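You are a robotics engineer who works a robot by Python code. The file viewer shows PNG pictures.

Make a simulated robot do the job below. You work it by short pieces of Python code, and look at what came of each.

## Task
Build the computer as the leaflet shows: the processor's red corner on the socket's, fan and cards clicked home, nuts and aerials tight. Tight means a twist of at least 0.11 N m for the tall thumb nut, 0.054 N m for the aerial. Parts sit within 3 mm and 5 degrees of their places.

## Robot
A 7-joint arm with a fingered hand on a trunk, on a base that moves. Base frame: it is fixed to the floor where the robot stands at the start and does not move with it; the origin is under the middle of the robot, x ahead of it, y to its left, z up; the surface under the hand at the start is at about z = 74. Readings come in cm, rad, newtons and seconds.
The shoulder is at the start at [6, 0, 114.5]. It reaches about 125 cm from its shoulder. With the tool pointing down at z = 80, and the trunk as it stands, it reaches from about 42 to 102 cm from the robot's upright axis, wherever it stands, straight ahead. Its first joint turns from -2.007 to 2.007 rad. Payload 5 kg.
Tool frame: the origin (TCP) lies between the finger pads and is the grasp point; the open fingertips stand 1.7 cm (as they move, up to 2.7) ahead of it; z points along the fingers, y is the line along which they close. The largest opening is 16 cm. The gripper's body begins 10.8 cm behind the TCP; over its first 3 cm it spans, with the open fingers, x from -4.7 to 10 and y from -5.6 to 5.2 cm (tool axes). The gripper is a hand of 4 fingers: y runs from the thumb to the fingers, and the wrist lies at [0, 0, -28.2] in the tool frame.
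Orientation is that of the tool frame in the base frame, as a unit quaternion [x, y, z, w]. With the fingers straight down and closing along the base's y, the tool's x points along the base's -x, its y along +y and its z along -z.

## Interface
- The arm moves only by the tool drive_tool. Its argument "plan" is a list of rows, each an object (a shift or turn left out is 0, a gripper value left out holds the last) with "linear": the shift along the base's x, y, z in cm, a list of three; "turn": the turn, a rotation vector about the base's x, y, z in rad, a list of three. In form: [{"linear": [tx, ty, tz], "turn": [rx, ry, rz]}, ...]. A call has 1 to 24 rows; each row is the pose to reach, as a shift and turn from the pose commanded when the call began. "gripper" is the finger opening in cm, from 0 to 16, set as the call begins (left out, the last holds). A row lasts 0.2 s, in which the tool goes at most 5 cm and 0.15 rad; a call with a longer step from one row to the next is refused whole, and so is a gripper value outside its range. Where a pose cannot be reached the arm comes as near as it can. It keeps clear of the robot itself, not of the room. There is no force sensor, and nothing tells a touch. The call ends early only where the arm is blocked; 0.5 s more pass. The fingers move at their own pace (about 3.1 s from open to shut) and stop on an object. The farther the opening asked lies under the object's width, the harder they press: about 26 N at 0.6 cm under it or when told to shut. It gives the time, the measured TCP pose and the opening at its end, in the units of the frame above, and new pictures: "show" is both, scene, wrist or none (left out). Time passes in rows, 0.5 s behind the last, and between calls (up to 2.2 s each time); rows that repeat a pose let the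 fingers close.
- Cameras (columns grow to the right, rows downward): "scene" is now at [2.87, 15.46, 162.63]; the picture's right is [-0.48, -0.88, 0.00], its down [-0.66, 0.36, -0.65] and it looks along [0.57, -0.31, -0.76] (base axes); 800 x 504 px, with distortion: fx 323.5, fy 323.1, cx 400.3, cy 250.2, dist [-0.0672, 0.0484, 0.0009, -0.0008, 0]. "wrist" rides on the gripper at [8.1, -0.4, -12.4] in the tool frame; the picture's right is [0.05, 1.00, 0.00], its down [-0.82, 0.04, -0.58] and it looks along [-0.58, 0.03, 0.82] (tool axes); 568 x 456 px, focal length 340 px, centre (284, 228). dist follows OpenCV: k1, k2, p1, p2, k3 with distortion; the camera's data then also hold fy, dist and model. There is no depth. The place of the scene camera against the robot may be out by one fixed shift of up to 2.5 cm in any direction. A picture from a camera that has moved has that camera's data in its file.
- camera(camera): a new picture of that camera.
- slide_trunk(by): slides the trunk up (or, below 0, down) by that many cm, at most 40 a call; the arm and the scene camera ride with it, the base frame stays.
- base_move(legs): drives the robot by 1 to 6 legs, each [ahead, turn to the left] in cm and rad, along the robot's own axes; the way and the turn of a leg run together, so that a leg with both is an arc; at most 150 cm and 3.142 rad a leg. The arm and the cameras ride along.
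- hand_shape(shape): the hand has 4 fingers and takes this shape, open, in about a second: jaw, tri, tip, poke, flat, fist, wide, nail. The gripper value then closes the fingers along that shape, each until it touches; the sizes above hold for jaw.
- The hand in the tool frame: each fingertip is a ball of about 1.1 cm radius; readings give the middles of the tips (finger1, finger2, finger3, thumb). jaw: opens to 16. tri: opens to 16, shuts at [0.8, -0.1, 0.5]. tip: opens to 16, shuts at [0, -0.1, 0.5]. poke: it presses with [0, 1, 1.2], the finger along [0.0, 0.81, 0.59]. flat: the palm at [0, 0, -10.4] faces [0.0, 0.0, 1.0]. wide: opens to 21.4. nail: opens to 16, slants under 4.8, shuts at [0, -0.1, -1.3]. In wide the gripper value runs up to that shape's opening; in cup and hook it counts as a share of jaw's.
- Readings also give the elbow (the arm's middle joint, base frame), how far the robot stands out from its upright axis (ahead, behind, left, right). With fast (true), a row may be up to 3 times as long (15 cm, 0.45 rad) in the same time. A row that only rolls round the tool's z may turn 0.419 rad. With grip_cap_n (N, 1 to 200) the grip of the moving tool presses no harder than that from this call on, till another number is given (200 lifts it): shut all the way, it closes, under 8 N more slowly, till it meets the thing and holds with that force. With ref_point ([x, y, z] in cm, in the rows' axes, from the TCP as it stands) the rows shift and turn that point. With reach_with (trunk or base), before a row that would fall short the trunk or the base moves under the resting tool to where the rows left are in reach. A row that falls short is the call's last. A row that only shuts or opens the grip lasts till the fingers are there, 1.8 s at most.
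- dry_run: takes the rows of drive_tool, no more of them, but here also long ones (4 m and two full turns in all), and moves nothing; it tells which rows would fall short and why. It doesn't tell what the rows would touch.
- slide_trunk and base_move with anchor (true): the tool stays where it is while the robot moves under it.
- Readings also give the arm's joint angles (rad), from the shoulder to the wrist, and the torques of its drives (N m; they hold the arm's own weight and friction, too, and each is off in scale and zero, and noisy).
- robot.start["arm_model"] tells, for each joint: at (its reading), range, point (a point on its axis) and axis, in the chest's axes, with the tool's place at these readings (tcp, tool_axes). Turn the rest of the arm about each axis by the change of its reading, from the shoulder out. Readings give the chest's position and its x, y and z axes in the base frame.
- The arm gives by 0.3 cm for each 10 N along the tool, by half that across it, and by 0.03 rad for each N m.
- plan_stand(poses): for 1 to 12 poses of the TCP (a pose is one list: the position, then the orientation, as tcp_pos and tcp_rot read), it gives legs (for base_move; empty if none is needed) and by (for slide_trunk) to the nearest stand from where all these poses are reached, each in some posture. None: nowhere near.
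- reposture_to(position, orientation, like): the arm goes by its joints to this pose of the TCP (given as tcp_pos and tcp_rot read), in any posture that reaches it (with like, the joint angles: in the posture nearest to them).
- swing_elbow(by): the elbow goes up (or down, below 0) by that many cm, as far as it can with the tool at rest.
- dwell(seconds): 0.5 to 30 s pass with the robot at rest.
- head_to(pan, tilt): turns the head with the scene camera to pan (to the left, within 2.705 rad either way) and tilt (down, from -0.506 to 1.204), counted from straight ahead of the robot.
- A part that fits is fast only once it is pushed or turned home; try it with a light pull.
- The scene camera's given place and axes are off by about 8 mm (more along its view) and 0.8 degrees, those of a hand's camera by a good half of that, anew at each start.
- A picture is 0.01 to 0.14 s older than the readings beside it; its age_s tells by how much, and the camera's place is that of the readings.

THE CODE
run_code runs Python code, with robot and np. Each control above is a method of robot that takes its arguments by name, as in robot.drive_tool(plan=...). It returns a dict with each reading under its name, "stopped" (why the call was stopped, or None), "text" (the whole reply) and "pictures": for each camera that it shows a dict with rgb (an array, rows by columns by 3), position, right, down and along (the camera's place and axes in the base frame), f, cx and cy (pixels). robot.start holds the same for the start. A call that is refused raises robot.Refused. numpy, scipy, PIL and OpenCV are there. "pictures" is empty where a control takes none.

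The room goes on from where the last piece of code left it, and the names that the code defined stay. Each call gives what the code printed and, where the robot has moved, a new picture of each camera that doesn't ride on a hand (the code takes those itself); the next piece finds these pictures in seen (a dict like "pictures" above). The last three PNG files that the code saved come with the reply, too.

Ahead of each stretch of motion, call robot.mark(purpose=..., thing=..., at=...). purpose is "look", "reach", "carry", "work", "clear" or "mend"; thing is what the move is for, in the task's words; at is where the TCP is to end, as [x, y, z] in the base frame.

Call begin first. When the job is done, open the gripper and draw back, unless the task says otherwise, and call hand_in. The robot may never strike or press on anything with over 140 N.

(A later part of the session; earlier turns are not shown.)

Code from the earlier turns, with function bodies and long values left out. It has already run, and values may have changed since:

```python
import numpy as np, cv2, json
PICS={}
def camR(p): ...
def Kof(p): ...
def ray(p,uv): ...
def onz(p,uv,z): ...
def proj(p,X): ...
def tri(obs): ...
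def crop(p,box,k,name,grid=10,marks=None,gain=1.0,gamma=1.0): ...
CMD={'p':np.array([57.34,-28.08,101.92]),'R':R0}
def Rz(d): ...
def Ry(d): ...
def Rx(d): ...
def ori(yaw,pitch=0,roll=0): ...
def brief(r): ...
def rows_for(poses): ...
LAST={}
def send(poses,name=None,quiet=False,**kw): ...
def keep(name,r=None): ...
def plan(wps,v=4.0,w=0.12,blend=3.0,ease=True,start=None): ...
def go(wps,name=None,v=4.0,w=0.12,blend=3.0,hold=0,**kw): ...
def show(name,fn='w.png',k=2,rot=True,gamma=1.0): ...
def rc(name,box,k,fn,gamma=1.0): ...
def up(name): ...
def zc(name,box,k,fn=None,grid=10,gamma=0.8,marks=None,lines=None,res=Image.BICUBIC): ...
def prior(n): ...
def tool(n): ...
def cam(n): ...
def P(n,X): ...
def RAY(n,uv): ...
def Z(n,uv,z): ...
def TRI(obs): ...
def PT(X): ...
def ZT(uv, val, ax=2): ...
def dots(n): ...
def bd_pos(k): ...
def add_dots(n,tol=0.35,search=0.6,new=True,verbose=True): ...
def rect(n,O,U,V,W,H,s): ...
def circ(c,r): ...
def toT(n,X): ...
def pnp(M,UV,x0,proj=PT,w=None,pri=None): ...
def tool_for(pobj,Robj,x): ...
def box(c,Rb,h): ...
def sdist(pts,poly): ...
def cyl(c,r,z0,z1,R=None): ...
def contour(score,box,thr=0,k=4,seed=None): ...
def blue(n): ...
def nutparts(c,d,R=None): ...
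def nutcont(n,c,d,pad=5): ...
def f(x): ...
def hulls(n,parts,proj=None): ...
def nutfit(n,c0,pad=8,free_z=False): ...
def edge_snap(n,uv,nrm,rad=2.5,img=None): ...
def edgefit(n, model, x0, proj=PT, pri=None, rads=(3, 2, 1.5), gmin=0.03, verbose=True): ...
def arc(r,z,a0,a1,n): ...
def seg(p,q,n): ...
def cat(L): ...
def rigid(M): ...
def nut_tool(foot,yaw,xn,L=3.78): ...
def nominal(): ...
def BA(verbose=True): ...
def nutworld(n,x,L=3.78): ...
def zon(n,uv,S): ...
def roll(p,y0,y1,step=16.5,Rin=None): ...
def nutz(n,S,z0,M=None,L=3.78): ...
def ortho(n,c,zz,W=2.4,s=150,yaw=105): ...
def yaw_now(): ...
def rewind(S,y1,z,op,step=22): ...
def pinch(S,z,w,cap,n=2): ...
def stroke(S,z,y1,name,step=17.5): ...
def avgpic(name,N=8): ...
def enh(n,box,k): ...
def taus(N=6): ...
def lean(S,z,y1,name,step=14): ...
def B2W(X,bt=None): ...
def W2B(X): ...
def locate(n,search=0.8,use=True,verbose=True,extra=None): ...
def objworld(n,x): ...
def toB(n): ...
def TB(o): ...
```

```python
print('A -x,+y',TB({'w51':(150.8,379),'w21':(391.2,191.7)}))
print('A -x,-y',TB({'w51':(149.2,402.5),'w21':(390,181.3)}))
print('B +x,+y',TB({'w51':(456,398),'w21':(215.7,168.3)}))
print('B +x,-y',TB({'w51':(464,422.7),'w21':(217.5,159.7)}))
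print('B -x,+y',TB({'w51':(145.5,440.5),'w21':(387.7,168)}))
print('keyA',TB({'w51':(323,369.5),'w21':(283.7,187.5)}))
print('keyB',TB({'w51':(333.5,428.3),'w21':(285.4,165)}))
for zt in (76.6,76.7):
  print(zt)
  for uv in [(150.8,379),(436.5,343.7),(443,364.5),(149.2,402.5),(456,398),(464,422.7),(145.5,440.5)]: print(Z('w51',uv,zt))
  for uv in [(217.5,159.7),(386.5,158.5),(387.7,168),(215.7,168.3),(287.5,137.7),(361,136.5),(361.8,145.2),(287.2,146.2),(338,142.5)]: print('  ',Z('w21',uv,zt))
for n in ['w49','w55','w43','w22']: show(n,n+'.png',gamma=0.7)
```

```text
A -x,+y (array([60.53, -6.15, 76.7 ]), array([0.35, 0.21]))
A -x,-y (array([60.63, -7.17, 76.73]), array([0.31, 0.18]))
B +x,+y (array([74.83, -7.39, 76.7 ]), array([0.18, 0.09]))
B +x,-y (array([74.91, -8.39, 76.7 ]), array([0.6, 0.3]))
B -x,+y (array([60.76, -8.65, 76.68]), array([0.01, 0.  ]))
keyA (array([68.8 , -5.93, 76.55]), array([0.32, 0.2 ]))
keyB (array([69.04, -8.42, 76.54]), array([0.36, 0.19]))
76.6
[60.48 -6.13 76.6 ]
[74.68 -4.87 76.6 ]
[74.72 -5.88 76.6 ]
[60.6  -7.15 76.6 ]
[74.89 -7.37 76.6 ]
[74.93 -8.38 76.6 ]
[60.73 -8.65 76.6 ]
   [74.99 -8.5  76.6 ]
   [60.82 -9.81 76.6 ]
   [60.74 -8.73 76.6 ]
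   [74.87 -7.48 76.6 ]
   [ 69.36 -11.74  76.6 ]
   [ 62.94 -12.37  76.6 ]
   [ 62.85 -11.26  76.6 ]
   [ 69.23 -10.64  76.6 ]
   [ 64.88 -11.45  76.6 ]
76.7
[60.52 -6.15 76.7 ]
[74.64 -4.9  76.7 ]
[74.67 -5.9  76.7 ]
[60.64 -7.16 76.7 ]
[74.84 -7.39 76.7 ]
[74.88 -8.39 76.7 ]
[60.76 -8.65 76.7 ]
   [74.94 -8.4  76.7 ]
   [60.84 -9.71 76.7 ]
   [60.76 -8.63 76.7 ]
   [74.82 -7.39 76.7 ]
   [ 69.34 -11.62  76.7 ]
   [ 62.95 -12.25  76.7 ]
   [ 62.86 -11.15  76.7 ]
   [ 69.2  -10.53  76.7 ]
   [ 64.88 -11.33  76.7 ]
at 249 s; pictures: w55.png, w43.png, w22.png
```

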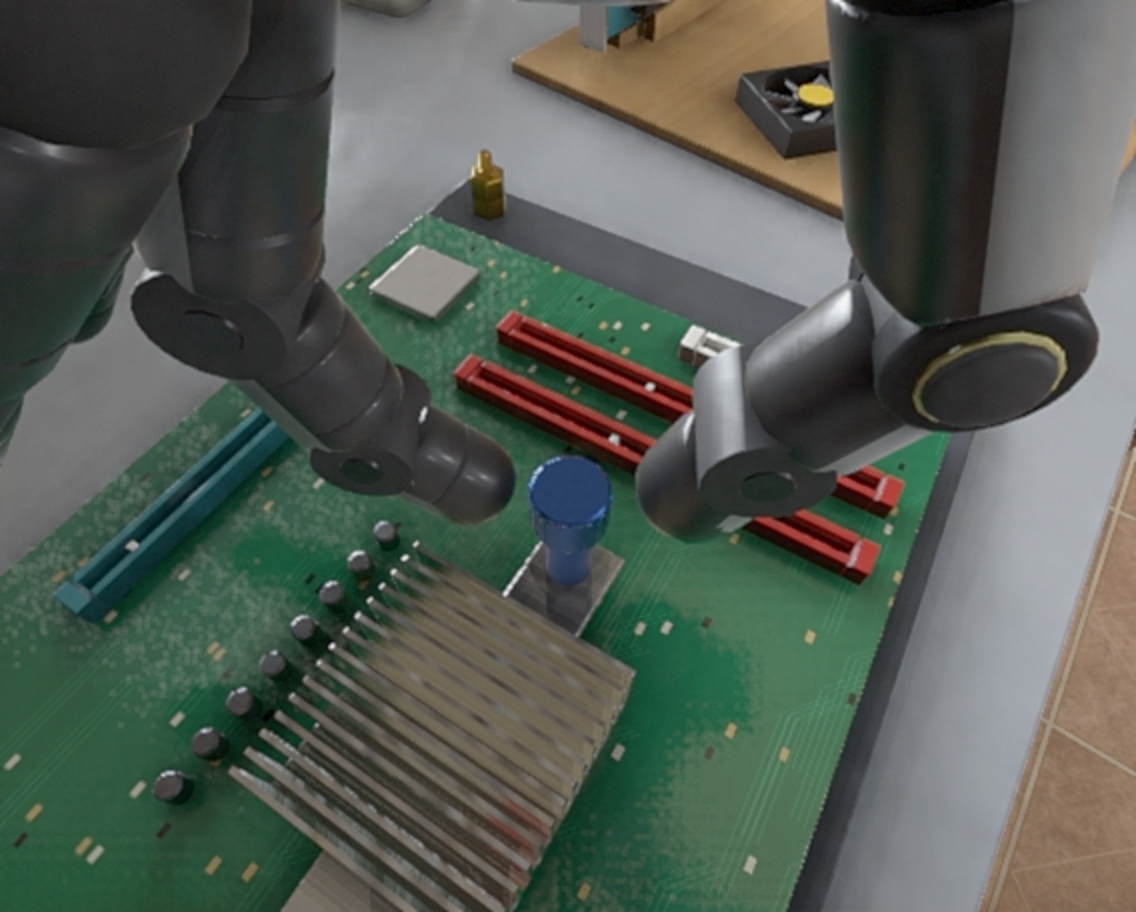

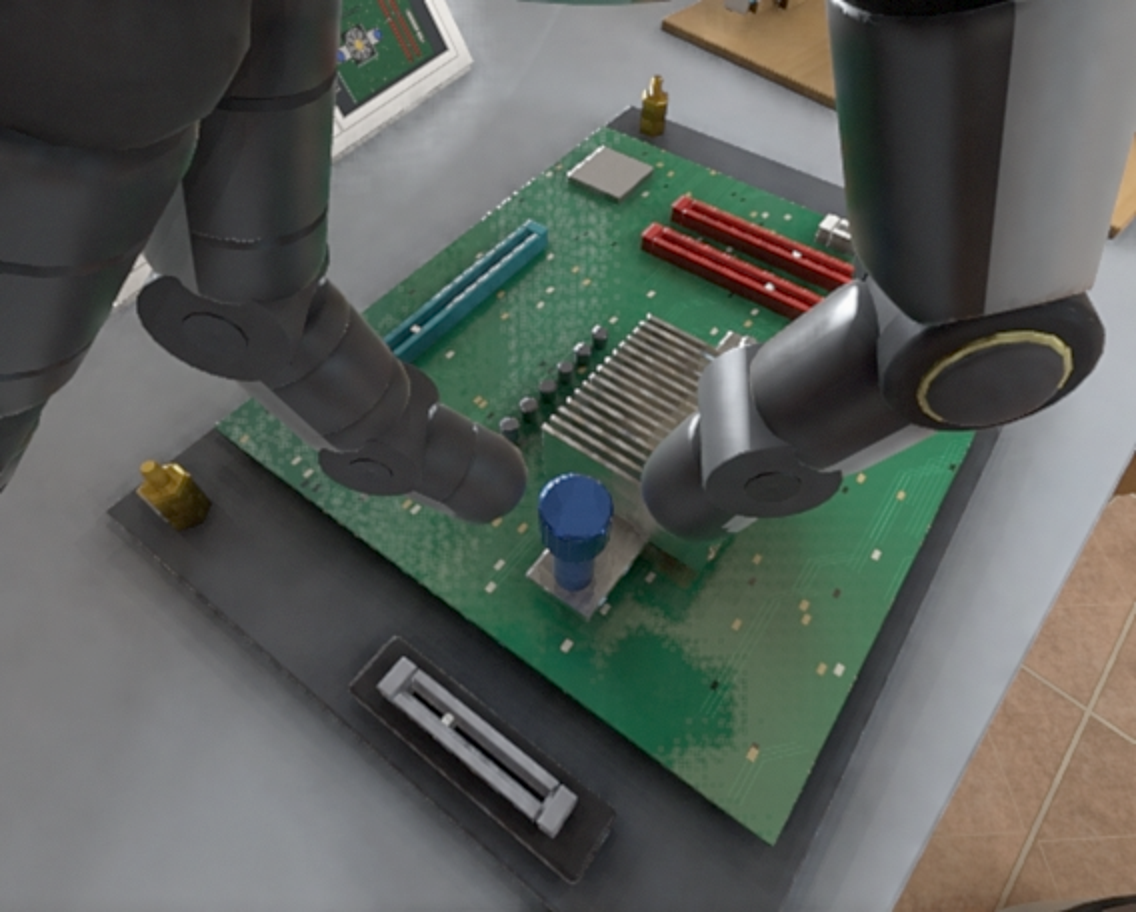

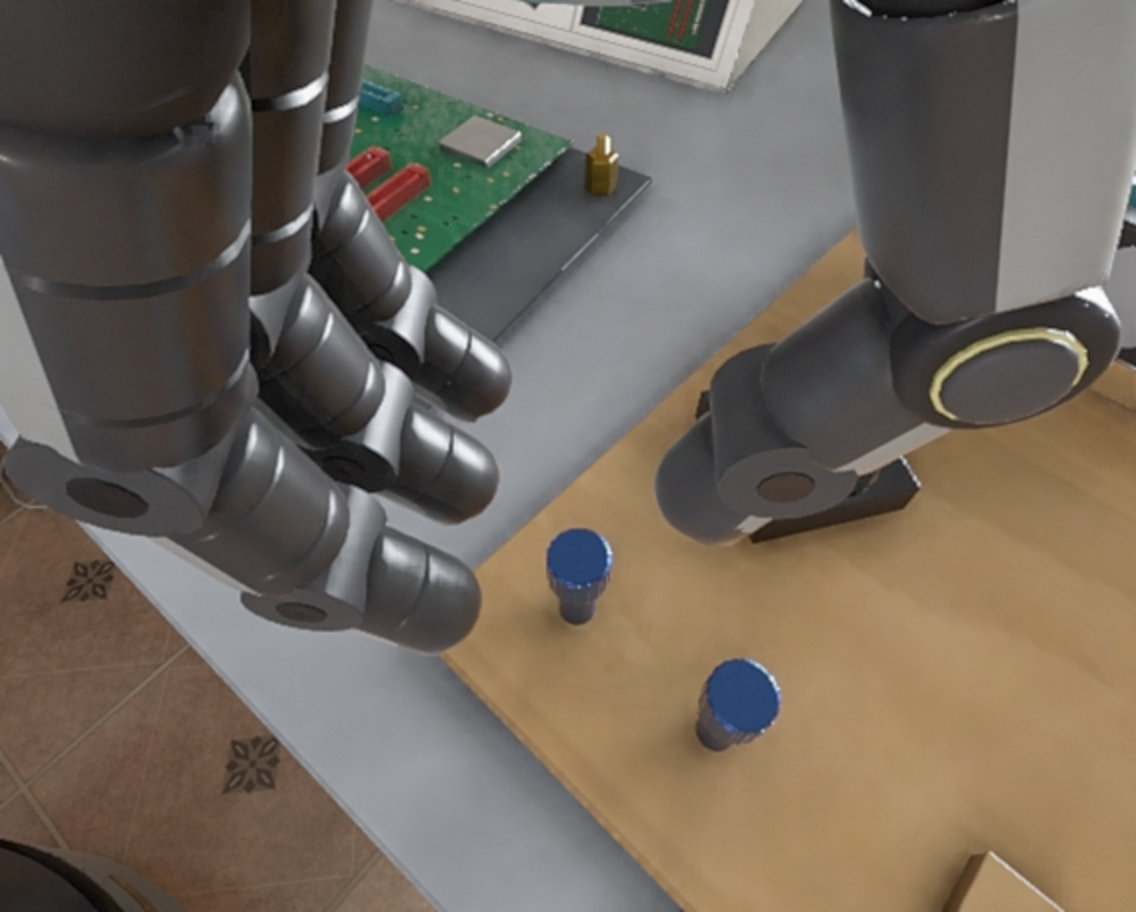

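```python
SLOT={'A':np.array([67.62,-6.03,76.70]),'B':np.array([67.83,-8.53,76.70]),'W':np.array([66.09,-11.39,76.70])}
p0=CMD['p'].copy(); Rc=CMD['R']
robot.mark(purpose='clear',thing='fan',at=[p0[0],p0[1],86.5])
r=send([(p0,Rc),(p0+[0,0,0.1],Rc),(p0+[0,0,0.8],Rc),(p0+[0,0,2.6],Rc),(p0+[0,0,4.75],Rc)],'w68',gripper=6.5,grip_cap_n=200)
print(locate('w68'))
show('w68','a.png',gamma=0.7)
R1=ori(-95.26)
r=robot.dry_run(plan=[{'linear':list(np.array([78.5,-53.75,78.1])-CMD['p']),'turn':list((R1*CMD['R'].inv()).as_rotvec())},{'linear':list(np.array([78.1,-58.2,78.1])-CMD['p']),'turn':list((R1*CMD['R'].inv()).as_rotvec())},{'linear':list(np.array([79.3,-63.4,78.6])-CMD['p']),'turn':list((R1*CMD['R'].inv()).as_rotvec())}])
print(r['text'])
```

```text
t 251.5 stop None tcp [66.65, 4.31, 86.63] err [ 0.04 -0.01  0.13] rerr [-0.   -0.01  0.  ] gap 6.48 
  q [-0.206, 0.641, -0.169, 1.969, 0.206, 0.539, -0.187] tau [-0.06, -28.65, -3.01, -13.45, -0.26, -0.56, 0.19]
w68 matched 31 of 35 board [-0.08  0.43 -0.54] mean [-0.12  0.49 -0.54] tool-cmd [0.03 0.11 0.2 ] [ 0. -0. -0.]
[-0.08  0.43 -0.54]
would fall short: row 3 (row 3: the arm is stretched; short by 1.0 cm and 0.0 rad; no clear posture reaches the last pose from here; it does with the base 20.0 cm ahead and 0.0 to the left; it does with the tool turned by [-0.052, -0.524, 0.0] rad about the base axes; with reach_with the robot looks for a place from which the rows are in reach)
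fingertips at the last pose, as now bent (base frame): [[83.9, -60.8, 78.0], [83.6, -63.8, 77.9], [83.3, -66.8, 77.9], [74.8, -63.0, 78.2]]
at 251 s; pictures: scene, a.png
```

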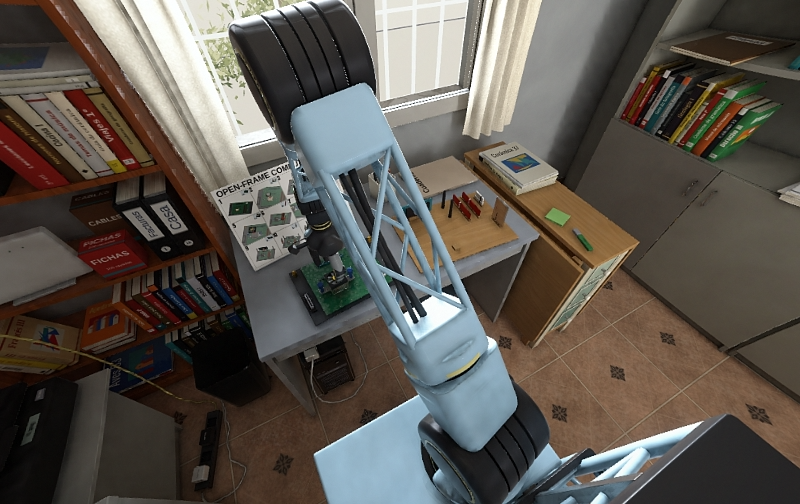

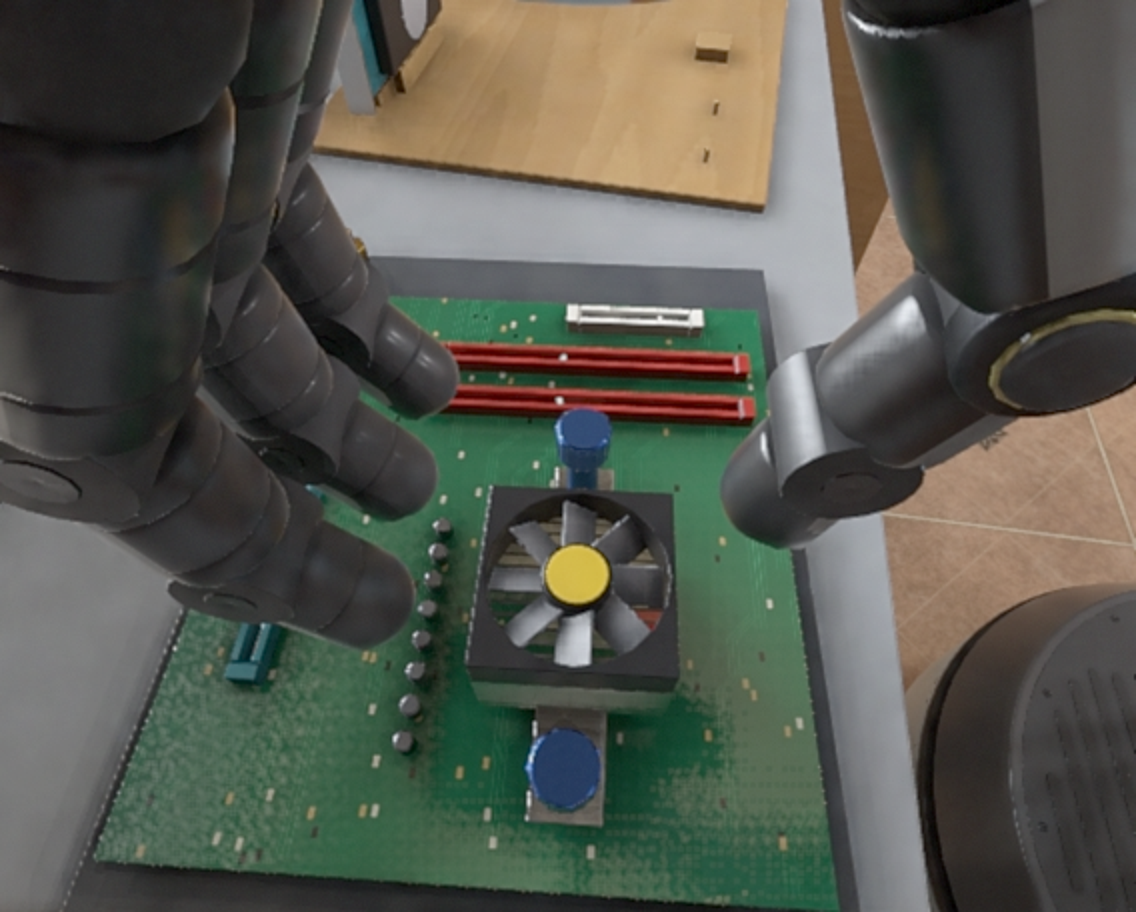

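```python
robot.mark(purpose='reach',thing='first RAM stick',at=[78.5,-53.75,78.1])
r=robot.hand_shape(shape='tip'); print(r['finger_gap'],r['fingertips'])
R1=ori(-95.26)
r=go([([70,-12,89.5],ori(-88)),([77.5,-48,90],ori(-94.5)),([78.45,-53.8,88.0],R1),([78.45,-53.8,82.3],R1)],'w69',gripper=15.4)
show('w69','a.png',gamma=0.8)
print(toT('w69',np.array(LAST['fingertips']) if not isinstance(LAST['fingertips'],dict) else np.array(list(LAST['fingertips'].values()))))
```

```text
16.0 [[2.94, 12.34, -1.46], [-0.01, 8.9, 0.72], [-3.0, 12.34, -1.3], [-0.06, -8.89, 0.61]]
t 256.5 stop None tcp [78.61, -53.9, 82.29] err [ 0.16 -0.1  -0.01] rerr [0. 0. 0.] gap 15.42 
  q [0.552, 1.201, -0.215, 0.883, 0.229, 1.079, -0.649] tau [-0.09, -41.6, -3.3, -18.35, -0.16, -0.63, 0.13]
[[ 58.62 -81.23  83.46]
 [ 55.07 -83.93  81.82]
 [ 58.54 -87.12  83.98]
 [ 37.51 -82.33  82.01]]
at 256 s; pictures: scene, a.png
```

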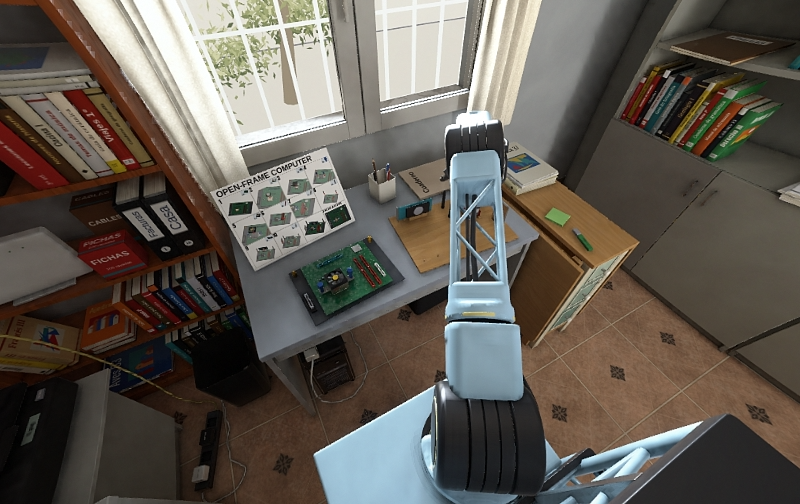

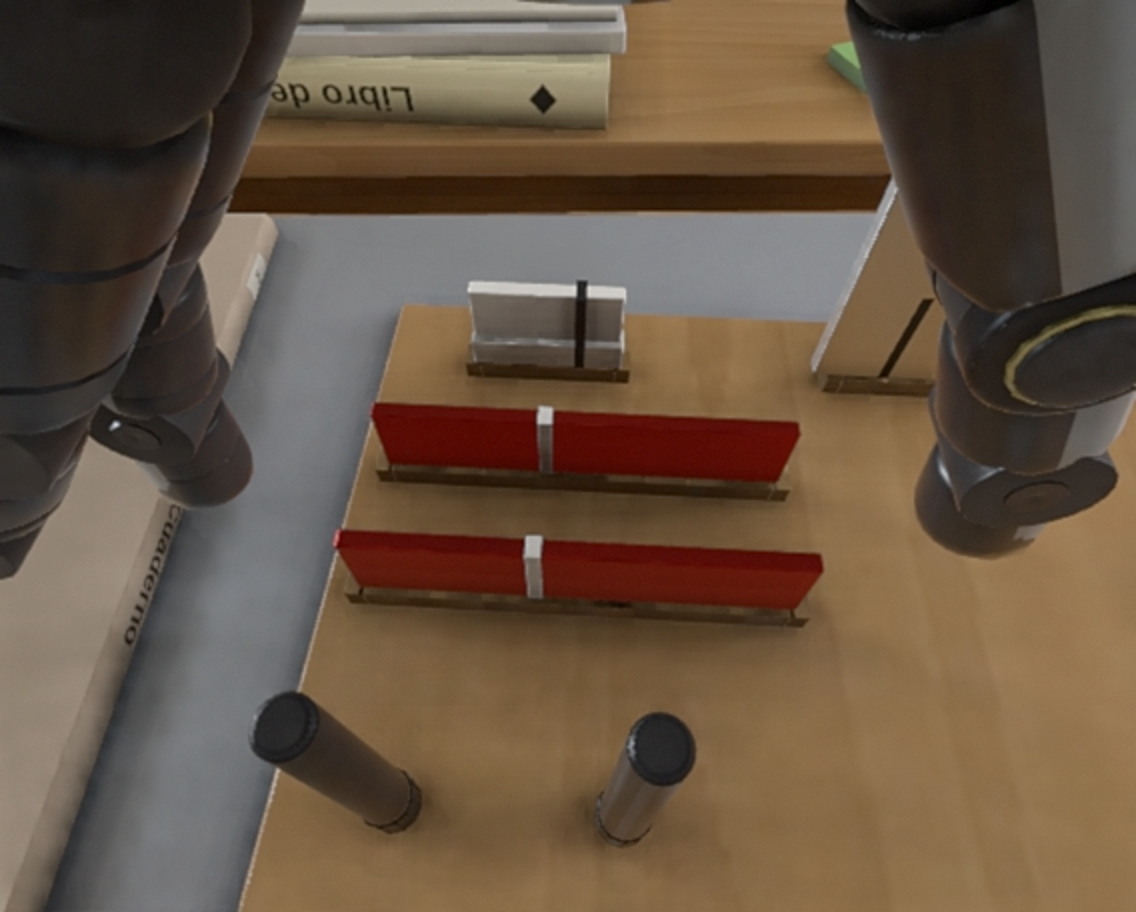

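```python
print(LAST['fingertips'])
zc('w69',(160,190,290,315),9,'a.png',gamma=0.7)
zc('w69',(300,195,430,320),9,'b.png',gamma=0.7)
zc('w69',(220,130,330,200),10,'c.png',gamma=0.8)
```

```text
[[2.95, 11.97, -0.99], [-0.06, 8.68, 0.64], [-2.93, 12.42, -1.51], [-0.05, -8.96, 0.43]]
at 256 s; pictures: a.png, b.png, c.png
```

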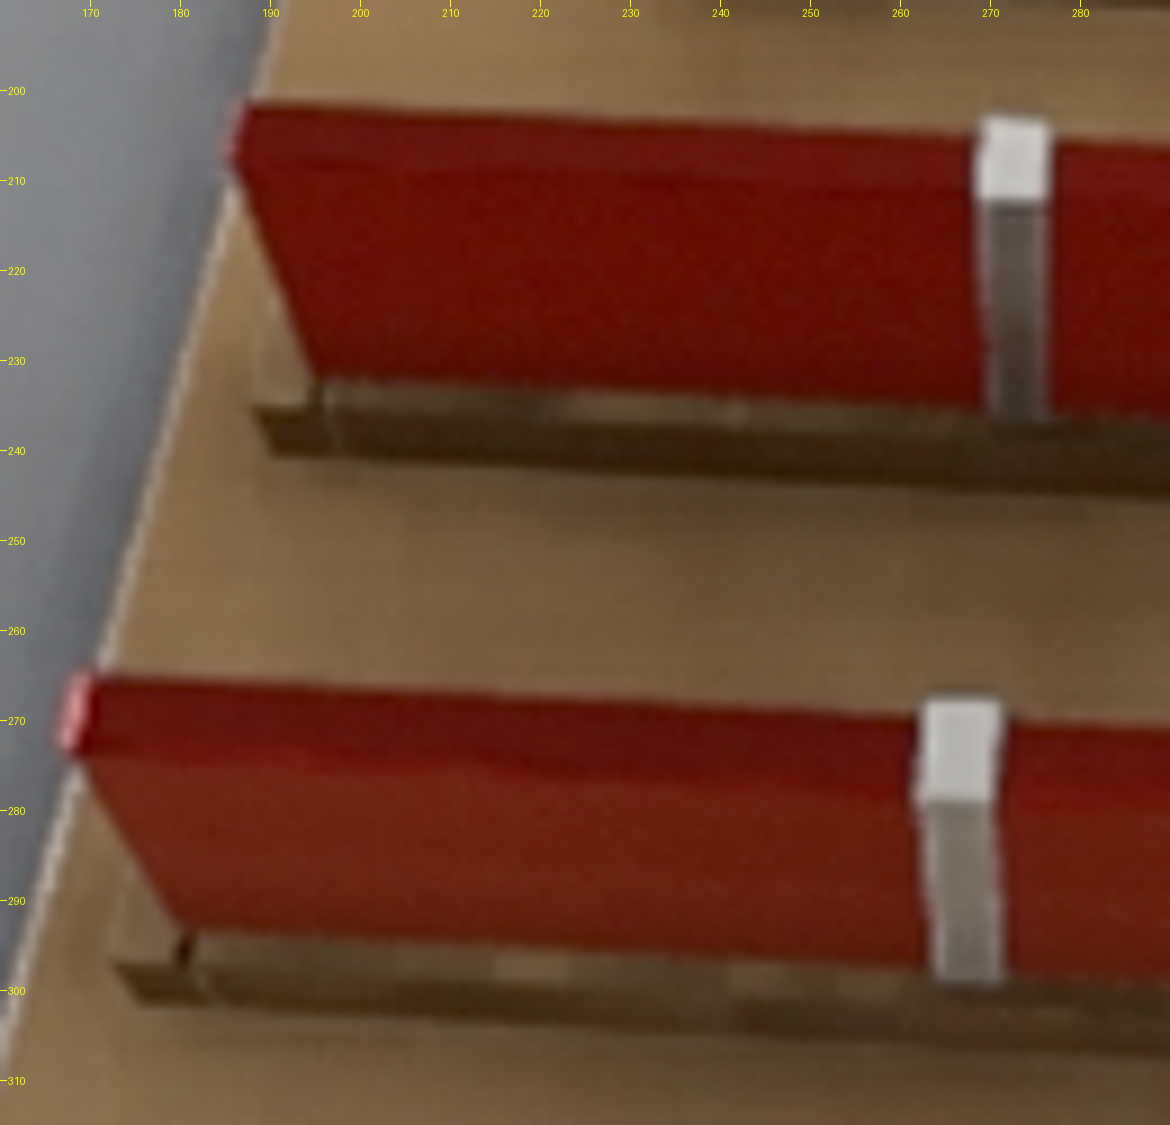

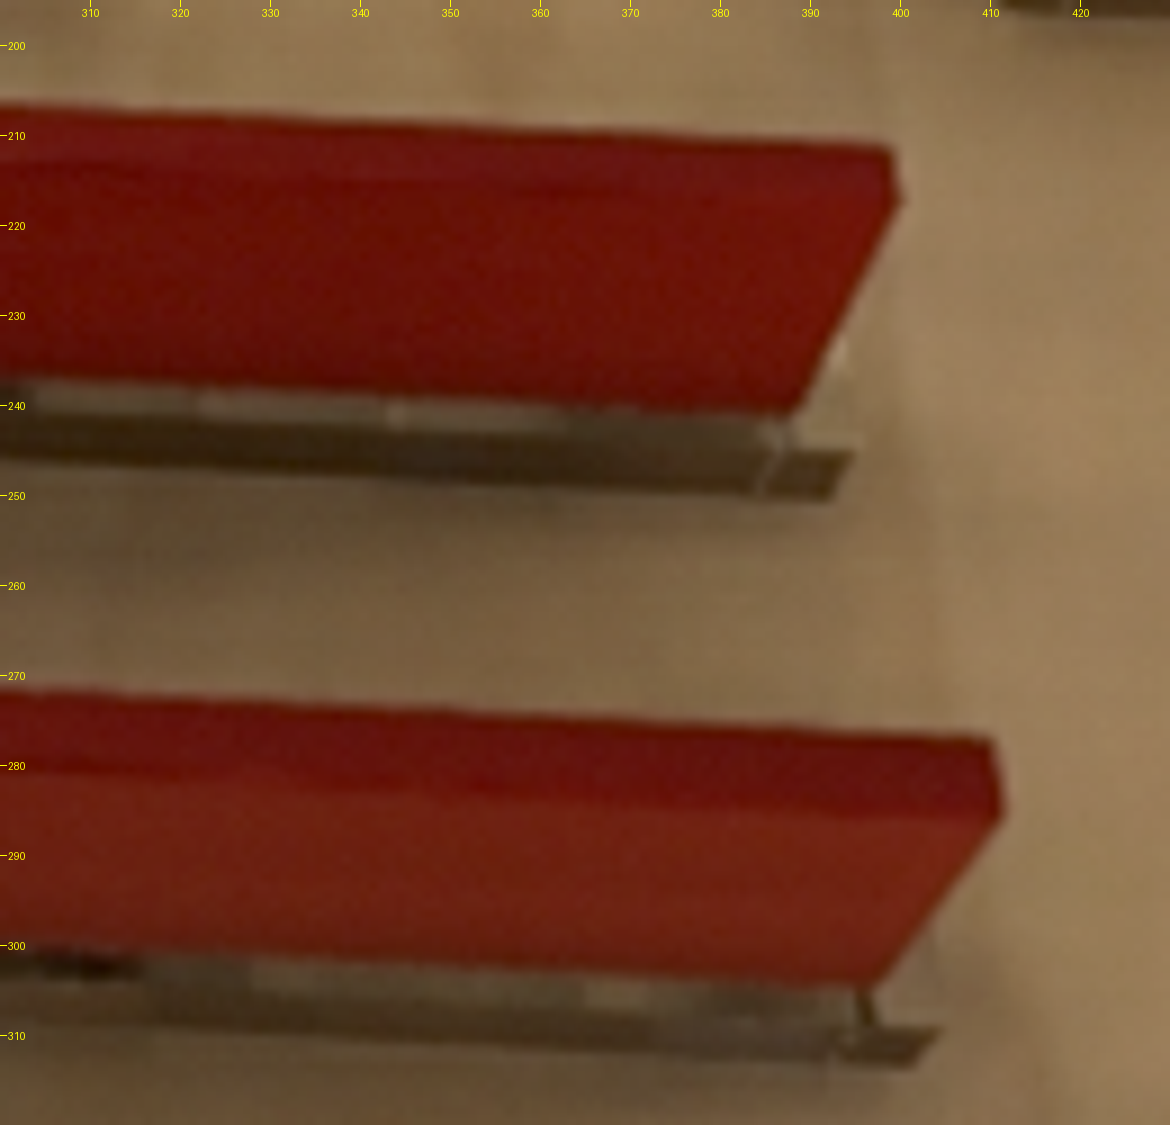

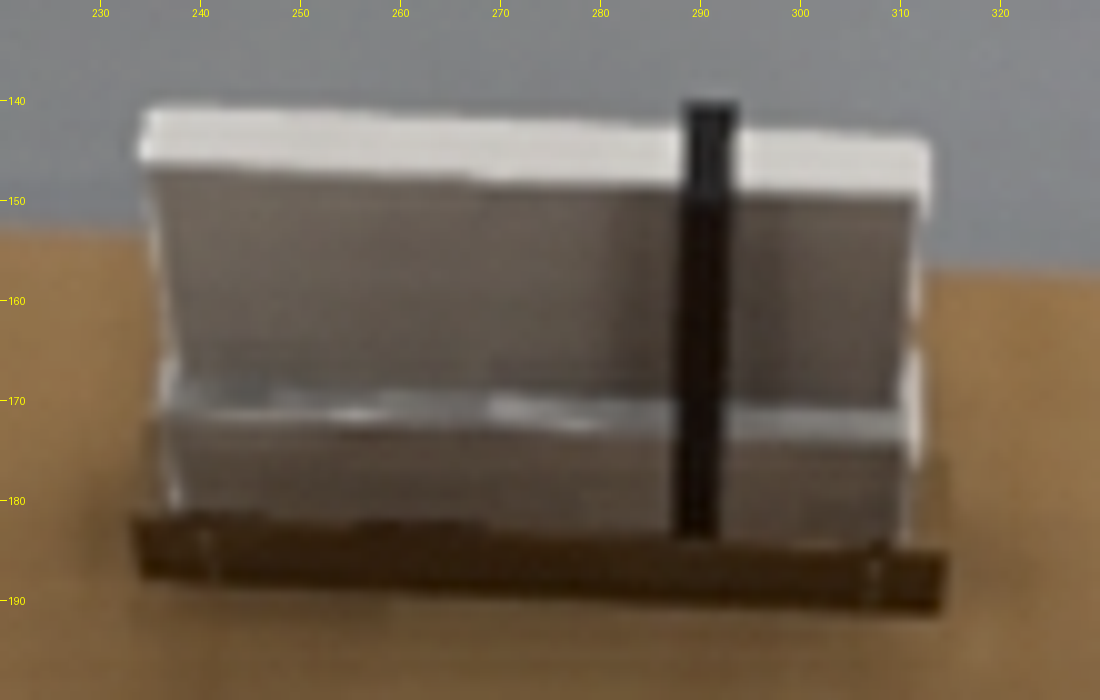

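```python
print('R1 near top',TRI({'w3n':(364.0,229.3),'w16':(244.2,109.5),'w69':(410.9,281.5)}))
print('R1 far top',TRI({'w3n':(340.3,142.7),'w69':(168,269)}))
print('R1 stripe',TRI({'w3n':(349.3,174.5),'w69':(266.5,273.3)}))
print('R2 near top',TRI({'w3n':(405.8,226.2),'w16':(254.8,64.3),'w69':(399.6,214.2)}))
print('R2 far top',TRI({'w3n':(375.3,141.3),'w69':(186.3,204.5)}))
print('R2 stripe',TRI({'w3n':(386.6,172),'w69':(272.6,207.7)}))
print('R1 near bot',TRI({'w3n':(356.3,243.3),'w16':(251.3,150.0),'w69':(397.5,305)}))
print('R2 near bot',TRI({'w3n':(396.3,240),'w16':(260.0,104.8),'w69':(388.3,241.5)}))
print('H1 near bot',TRI({'w3n':(355.3,250.5),'w16':(259.5,162.3),'w69':(401.8,313.6)}))
for z in (78.4,):
  for uv in [(169,264.7),(167,273.4),(410.2,276.9),(411.6,286.2),(187.2,201),(185.3,207.8),(399,211),(400.3,217.4)]: print(Z('w69',uv,z))
for uv in [(180,293),(397.5,305),(195,231.5),(388.3,241.5)]: print(Z('w69',uv,75.68))
for uv in [(172.3,297),(404.6,309.3),(187.8,235.2),(395,245.2)]: print('H',Z('w69',uv,75.48))
print('W far top',TRI({'w3n':(421.4,147.8),'w69':(234.2,143.2)}))
print('W near top',TRI({'w3n':(436.5,180.5),'w16':(187.5,20.8),'w69':(313,146.7)}))
print('W stripe',TRI({'w3n':(432.5,171),'w69':(291,145)}))
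```

```text
R1 near top (array([ 71.95, -53.24,  78.28]), array([0.56, 1.63, 0.93]))
R1 far top (array([ 85.07, -54.3 ,  78.48]), array([0.39, 0.89]))
R1 stripe (array([ 79.75, -53.92,  78.35]), array([0.11, 0.24]))
R2 near top (array([ 71.56, -57.72,  78.28]), array([0.5 , 1.22, 0.87]))
R2 far top (array([ 84.73, -58.86,  78.29]), array([0.3 , 0.57]))
R2 stripe (array([ 79.37, -58.41,  78.33]), array([0.03, 0.05]))
R1 near bot (array([ 71.98, -52.94,  75.6 ]), array([0.61, 1.13, 1.03]))
R2 near bot (array([ 71.62, -57.46,  75.56]), array([0.34, 0.78, 0.49]))
H1 near bot (array([ 71.56, -52.76,  74.75]), array([0.36, 0.57, 0.13]))
[ 85.08 -54.55  78.4 ]
[ 85.1  -54.02  78.4 ]
[ 72.02 -53.46  78.4 ]
[ 72.08 -52.92  78.4 ]
[ 84.66 -59.    78.4 ]
[ 84.71 -58.47  78.4 ]
[ 71.64 -57.9   78.4 ]
[ 71.67 -57.41  78.4 ]
[ 85.08 -54.07  75.68]
[ 72.05 -52.95  75.68]
[ 84.69 -58.54  75.68]
[ 71.69 -57.4   75.68]
H [ 85.57 -53.91  75.48]
H [ 71.61 -52.75  75.48]
H [ 85.21 -58.39  75.48]
H [ 71.22 -57.22  75.48]
W far top (array([ 81.95, -63.68,  78.9 ]), array([0.33, 0.55]))
W near top (array([ 76.53, -63.17,  78.91]), array([0.35, 0.57, 0.3 ]))
W stripe (array([ 78.04, -63.36,  78.91]), array([0.14, 0.23]))
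at 256 s; pictures: none, as the robot has not moved
```

```python
def yawof(R):
    y=R.apply([0,1,0]); return np.degrees(np.arctan2(y[1],y[0]))-90
print(yawof(CMD['R']), tool('w69'))
c=np.mean([Z('w69',uv,78.28) for uv in [(169,264.7),(167,273.4),(410.2,276.9),(411.6,286.2)]],axis=0); print(c, toT('w69',c))
a=toT('w69',Z('w69',(168,269),78.28)); b=toT('w69',Z('w69',(410.9,281.5),78.28)); print(a,b)
err=PICS['w69']['tcp']-CMD['p']; print(err)
```

```text
-95.26 (array([ 78.64, -53.85,  82.31]), Rotation.from_matrix(array([[ 0.09,  1.  , -0.  ],
                            [ 1.  , -0.09,  0.  ],
                            [ 0.  , -0.  , -1.  ]])))
[ 78.56 -53.8   78.28] [ 0.04 -0.07  4.03]
[0.08 6.52 4.02] [-0.01 -6.66  4.04]
[ 0.16 -0.1  -0.01]
at 256 s; pictures: none, as the robot has not moved
```

```python
R1=ori(-94.87)
g=np.array([78.42,-53.73,77.95])
r=go([(g,R1)],'w70',v=2.0,gripper=14.4)
print(LAST['fingertips'])
show('w70','a.png',gamma=0.7)
zc('w70',(90,190,200,290),10,'b.png',gamma=0.6)
zc('w70',(400,200,510,300),10,'c.png',gamma=0.6)
```

```text
t 257.9 stop None tcp [78.5, -53.74, 78.0] err [ 0.08 -0.01  0.05] rerr [ 0. -0.  0.] gap 14.28 
  q [0.555, 1.251, -0.204, 0.876, 0.227, 1.033, -0.656] tau [0.69, -41.39, -3.53, -18.18, -0.22, -0.55, 0.28]
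[[3.06, 12.45, -1.5], [-0.03, 8.18, 0.71], [-2.97, 12.2, -1.17], [0.0, -8.43, 0.42]]
at 258 s; pictures: scene, a.png, b.png, c.png
```

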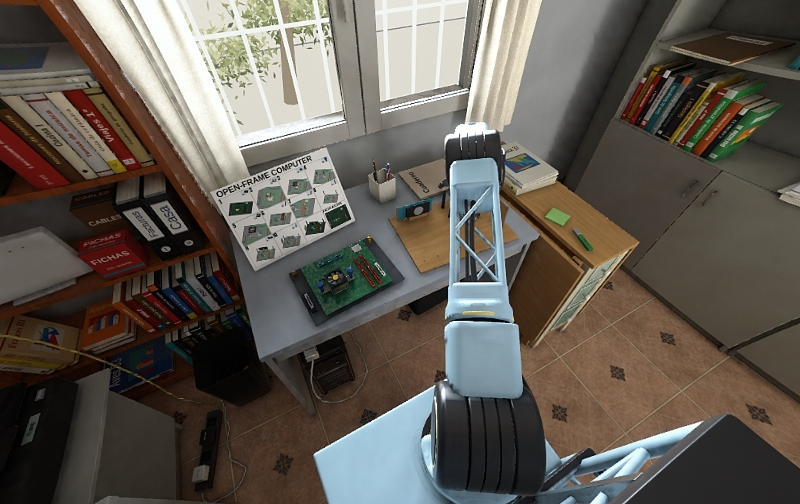

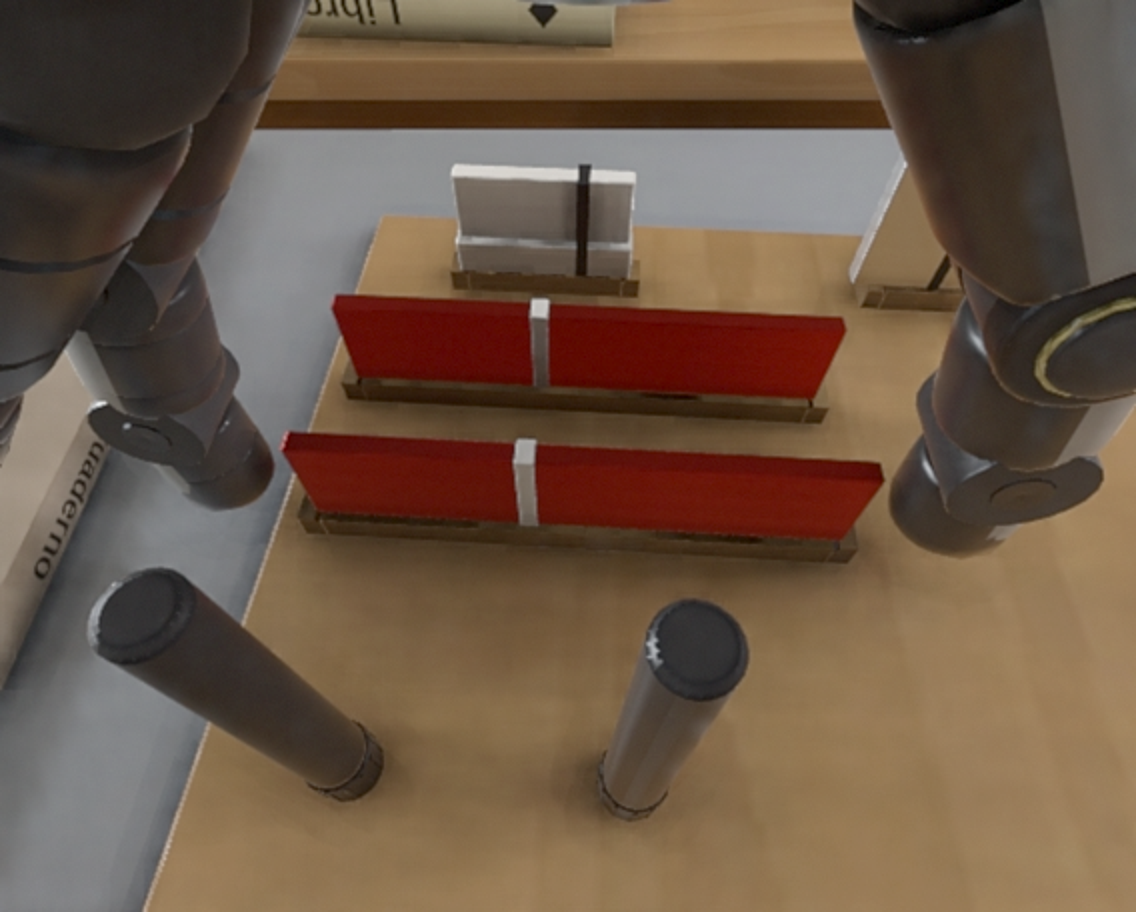

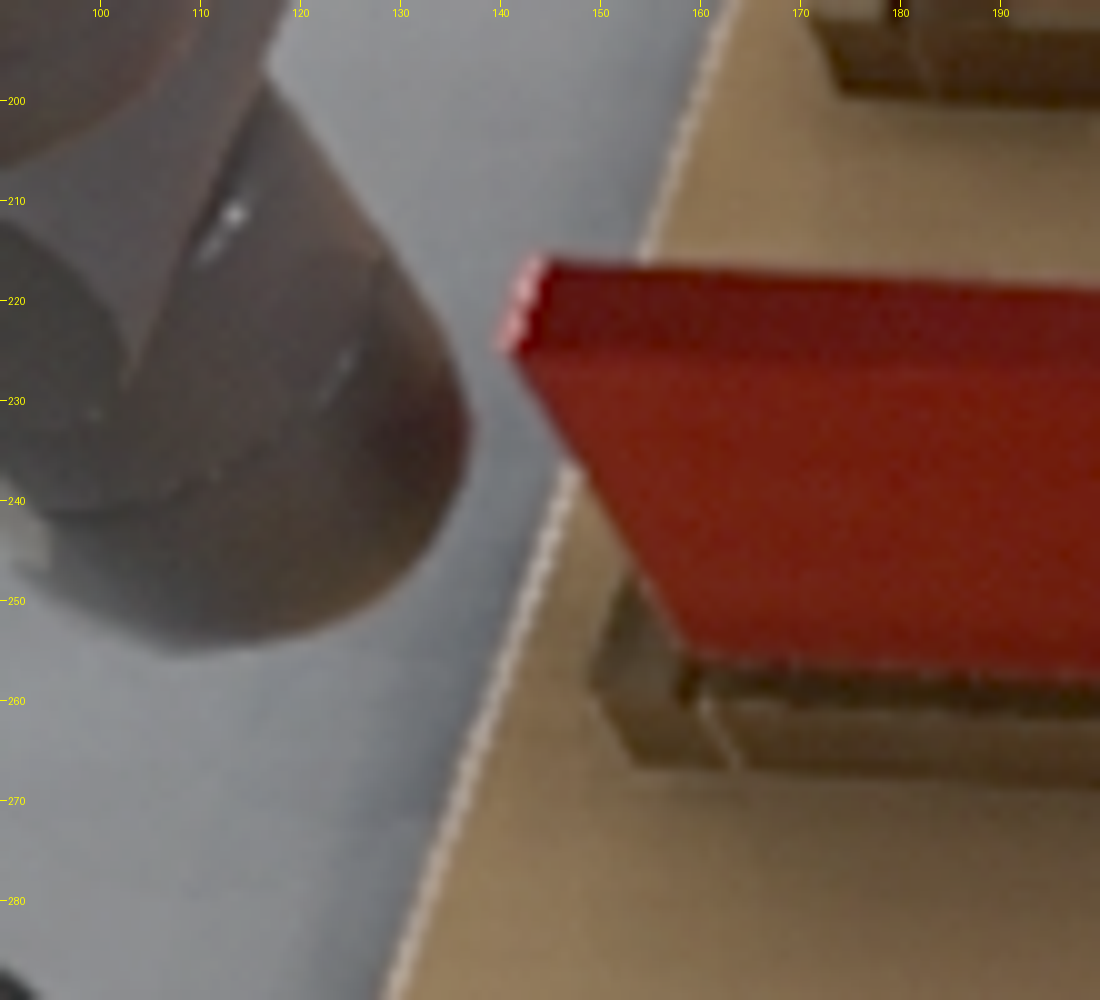

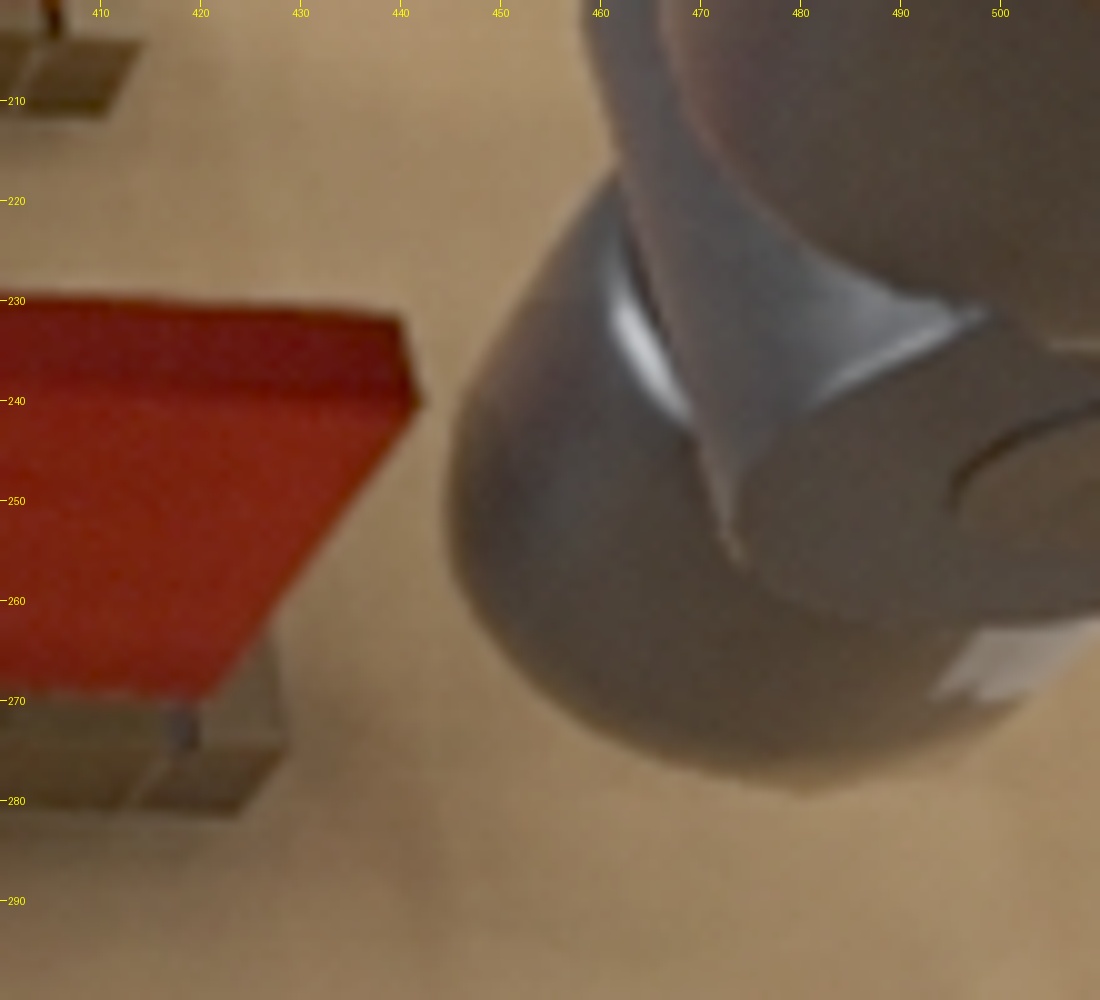

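```python
U69=[(169,264.7),(167,273.4),(410.2,276.9),(411.6,286.2),(180,293),(397.5,305),(172.3,297),(404.6,309.3),(175.3,301.8),(401.8,313.6)]
U70=[(143.7,215.6),(140.3,225),(440,231.5),(442.3,240.6),(158.8,255),(420.7,270),(148.8,259.5),(428.8,274.7),(153.5,266.8),(423.7,281.7)]
for a,b in zip(U69,U70):
    X,e=TRI({'w69':a,'w70':b}); print(X,e,toT('w70',X))
def ramM(L=13.2,T=0.55,H=2.7):
    # origin top centre, tool-like axes (x toward camera, y to finger, z down)
    return np.array([[-T/2,L/2,0],[T/2,L/2,0],[-T/2,-L/2,0],[T/2,-L/2,0],[T/2,L/2,H],[T/2,-L/2,H]])
for L in (13.1,13.2,13.3):
    print(L,pnp(ramM(L),np.array(U70[:6]),np.zeros(6)))
```

```text
[ 85.3  -54.93  77.72] [0.4  0.49] [-0.72  6.84  0.24]
[ 85.3  -54.33  77.81] [0.34 0.42] [-0.13  6.79  0.15]
[ 71.88 -53.56  78.15] [0.8 1. ] [-0.43 -6.65 -0.19]
[ 72.09 -52.86  78.49] [0.54 0.68] [ 0.28 -6.49 -0.53]
[ 85.28 -54.37  75.  ] [0.02 0.03] [-0.17  6.78  2.96]
[ 71.99 -52.98  75.57] [0.43 0.52] [ 0.15 -6.59  2.39]
[ 85.71 -54.08  75.08] [0.21 0.25] [0.16 7.18 2.88]
[ 71.62 -52.73  75.53] [0.13 0.16] [ 0.37 -6.97  2.43]
[ 85.77 -54.15  74.14] [0.18 0.21] [0.09 7.25 3.82]
[ 71.42 -52.89  74.37] [0.05 0.06] [ 0.19 -7.16  3.59]
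pos [-0.06 -0.05 -0.35] rot deg [-0.06 -0.82 -0.02] sd [0.01 0.03 0.02] [0.42 0.41 0.28] res 0.86
13.1 [-0.06 -0.05 -0.35 -0.   -0.01 -0.  ]
pos [-0.13 -0.05 -0.25] rot deg [-0.06 -0.61 -0.03] sd [0.01 0.03 0.02] [0.42 0.41 0.28] res 0.82
13.2 [-0.13 -0.05 -0.25 -0.   -0.01 -0.  ]
pos [-0.2  -0.05 -0.15] rot deg [-0.06 -0.39 -0.03] sd [0.01 0.03 0.02] [0.42 0.41 0.28] res 0.79
13.3 [-0.2  -0.05 -0.15 -0.   -0.01 -0.  ]
at 258 s; pictures: none, as the robot has not moved
```

```python
g=np.array([78.41,-53.81,77.93])
r=send([(g,R1)]*4,'w71',gripper=12.0,grip_cap_n=200)
print(LAST['fingertips'])
show('w71','a.png',gamma=0.7)
```

```text
t 259.5 stop None tcp [78.43, -53.73, 77.99] err [0.02 0.08 0.06] rerr [ 0. -0.  0.] gap 12.82 
  q [0.557, 1.25, -0.204, 0.878, 0.227, 1.031, -0.658] tau [0.56, -41.41, -4.03, -17.73, -0.27, -0.43, 0.19]
[[2.97, 10.01, 0.27], [-0.03, 7.4, 0.63], [-3.05, 10.5, -0.02], [-0.04, -7.58, 0.52]]
at 260 s; pictures: scene, a.png
```

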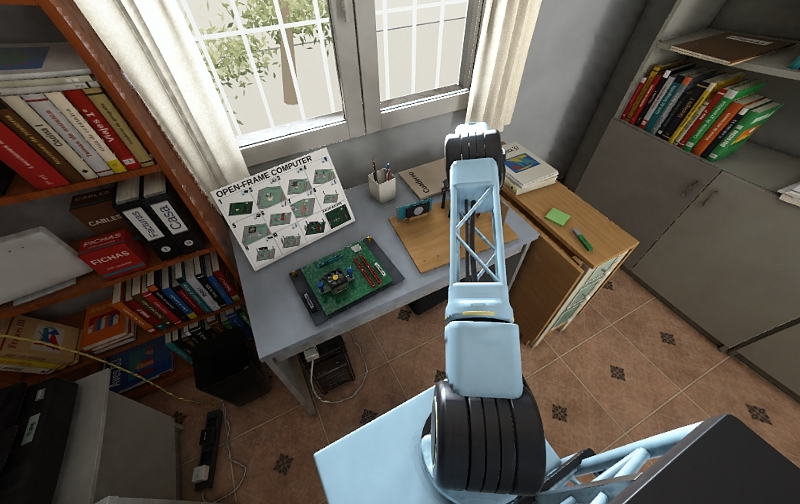

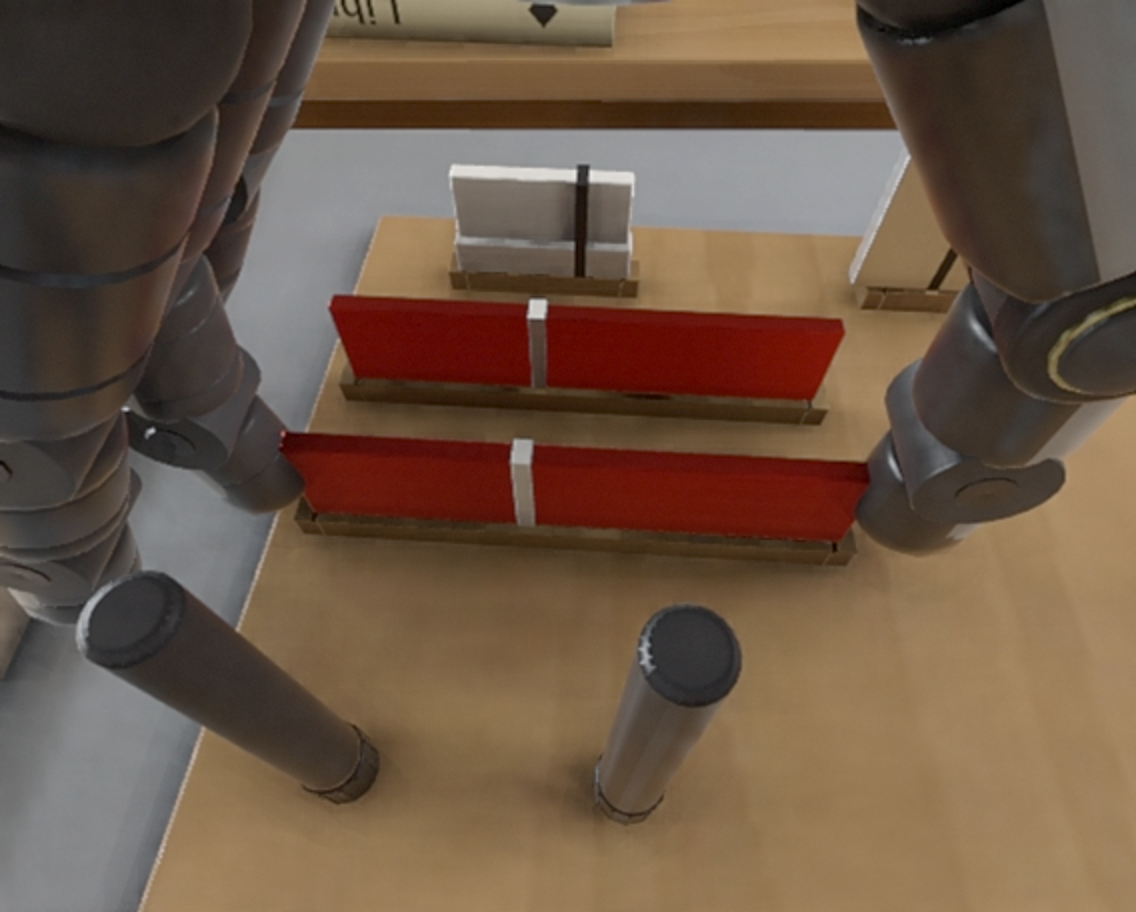

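```python
SB=np.ravel(B2W(SLOT['B'])); print(SB)
Rb=ori(-85.45)
robot.mark(purpose='carry',thing='first RAM stick',at=[SB[0],SB[1],79.4])
p0=CMD['p'].copy()
poses=[(p0+[0,0,d],R1) for d in (0.25,0.8,1.8)]
rest=plan([(p0+[0,0,11.5],R1),([73,-27,89.5],ori(-89)),([SB[0],SB[1]-0.3,86.5],Rb),([SB[0]-0.03,SB[1]+0.05,81.3],Rb)],v=4.0,start=poses[-1])
print(len(rest))
for p,R in rest: print(np.round(p,1),end=' ')
```

```text
[67.64 -8.02 76.7 ]
17
[ 78.4 -53.8  81.1] [ 78.4 -53.8  84.7] [ 78.3 -53.3  88.2] [ 77.8 -50.6  89.4] [ 77.  -46.7  89.4] [ 76.2 -42.8  89.5] [ 75.4 -38.8  89.5] [ 74.6 -34.9  89.5] [ 73.8 -31.   89.5] [ 73.  -27.1  89.4] [ 71.9 -23.3  88.9] [ 70.8 -19.5  88.3] [ 69.8 -15.7  87.7] [ 68.7 -11.9  87.1] [67.8 -9.  85.7] [67.6 -8.1 82.6] [67.6 -8.  81.3]
at 260 s; pictures: none, as the robot has not moved
```

```python
rest=rest[:-1]+[(rest[-1][0]+[0,0,0.35],Rb),rest[-1]]
r=send(poses+rest,'w72')
print(LAST['fingertips'])
print(locate('w72'))
show('w72','a.png',gamma=0.7)
zc('w72',(130,200,290,320),7,'b.png',gamma=0.6)
zc('w72',(290,210,450,330),7,'c.png',gamma=0.6)
```

```text
t 264.0 stop None tcp [67.63, -8.07, 81.34] err [ 0.02 -0.1   0.04] rerr [0.   0.01 0.  ] gap 13.12 
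  q [0.009, 0.752, -0.152, 1.911, 0.216, 0.501, -0.393] tau [0.42, -31.12, -2.48, -12.39, -0.17, -0.67, 0.12]
[[3.03, 9.32, 0.45], [-0.07, 7.28, 0.66], [-3.01, 9.53, 0.39], [0.01, -7.53, 0.45]]
w72 matched 17 of 19 board [-0.16  0.41 -0.47] mean [-0.12  0.48 -0.53] tool-cmd [ 0.11 -0.   -0.  ] [0.   0.01 0.  ]
[-0.16  0.41 -0.47]
at 264 s; pictures: scene, a.png, b.png, c.png
```

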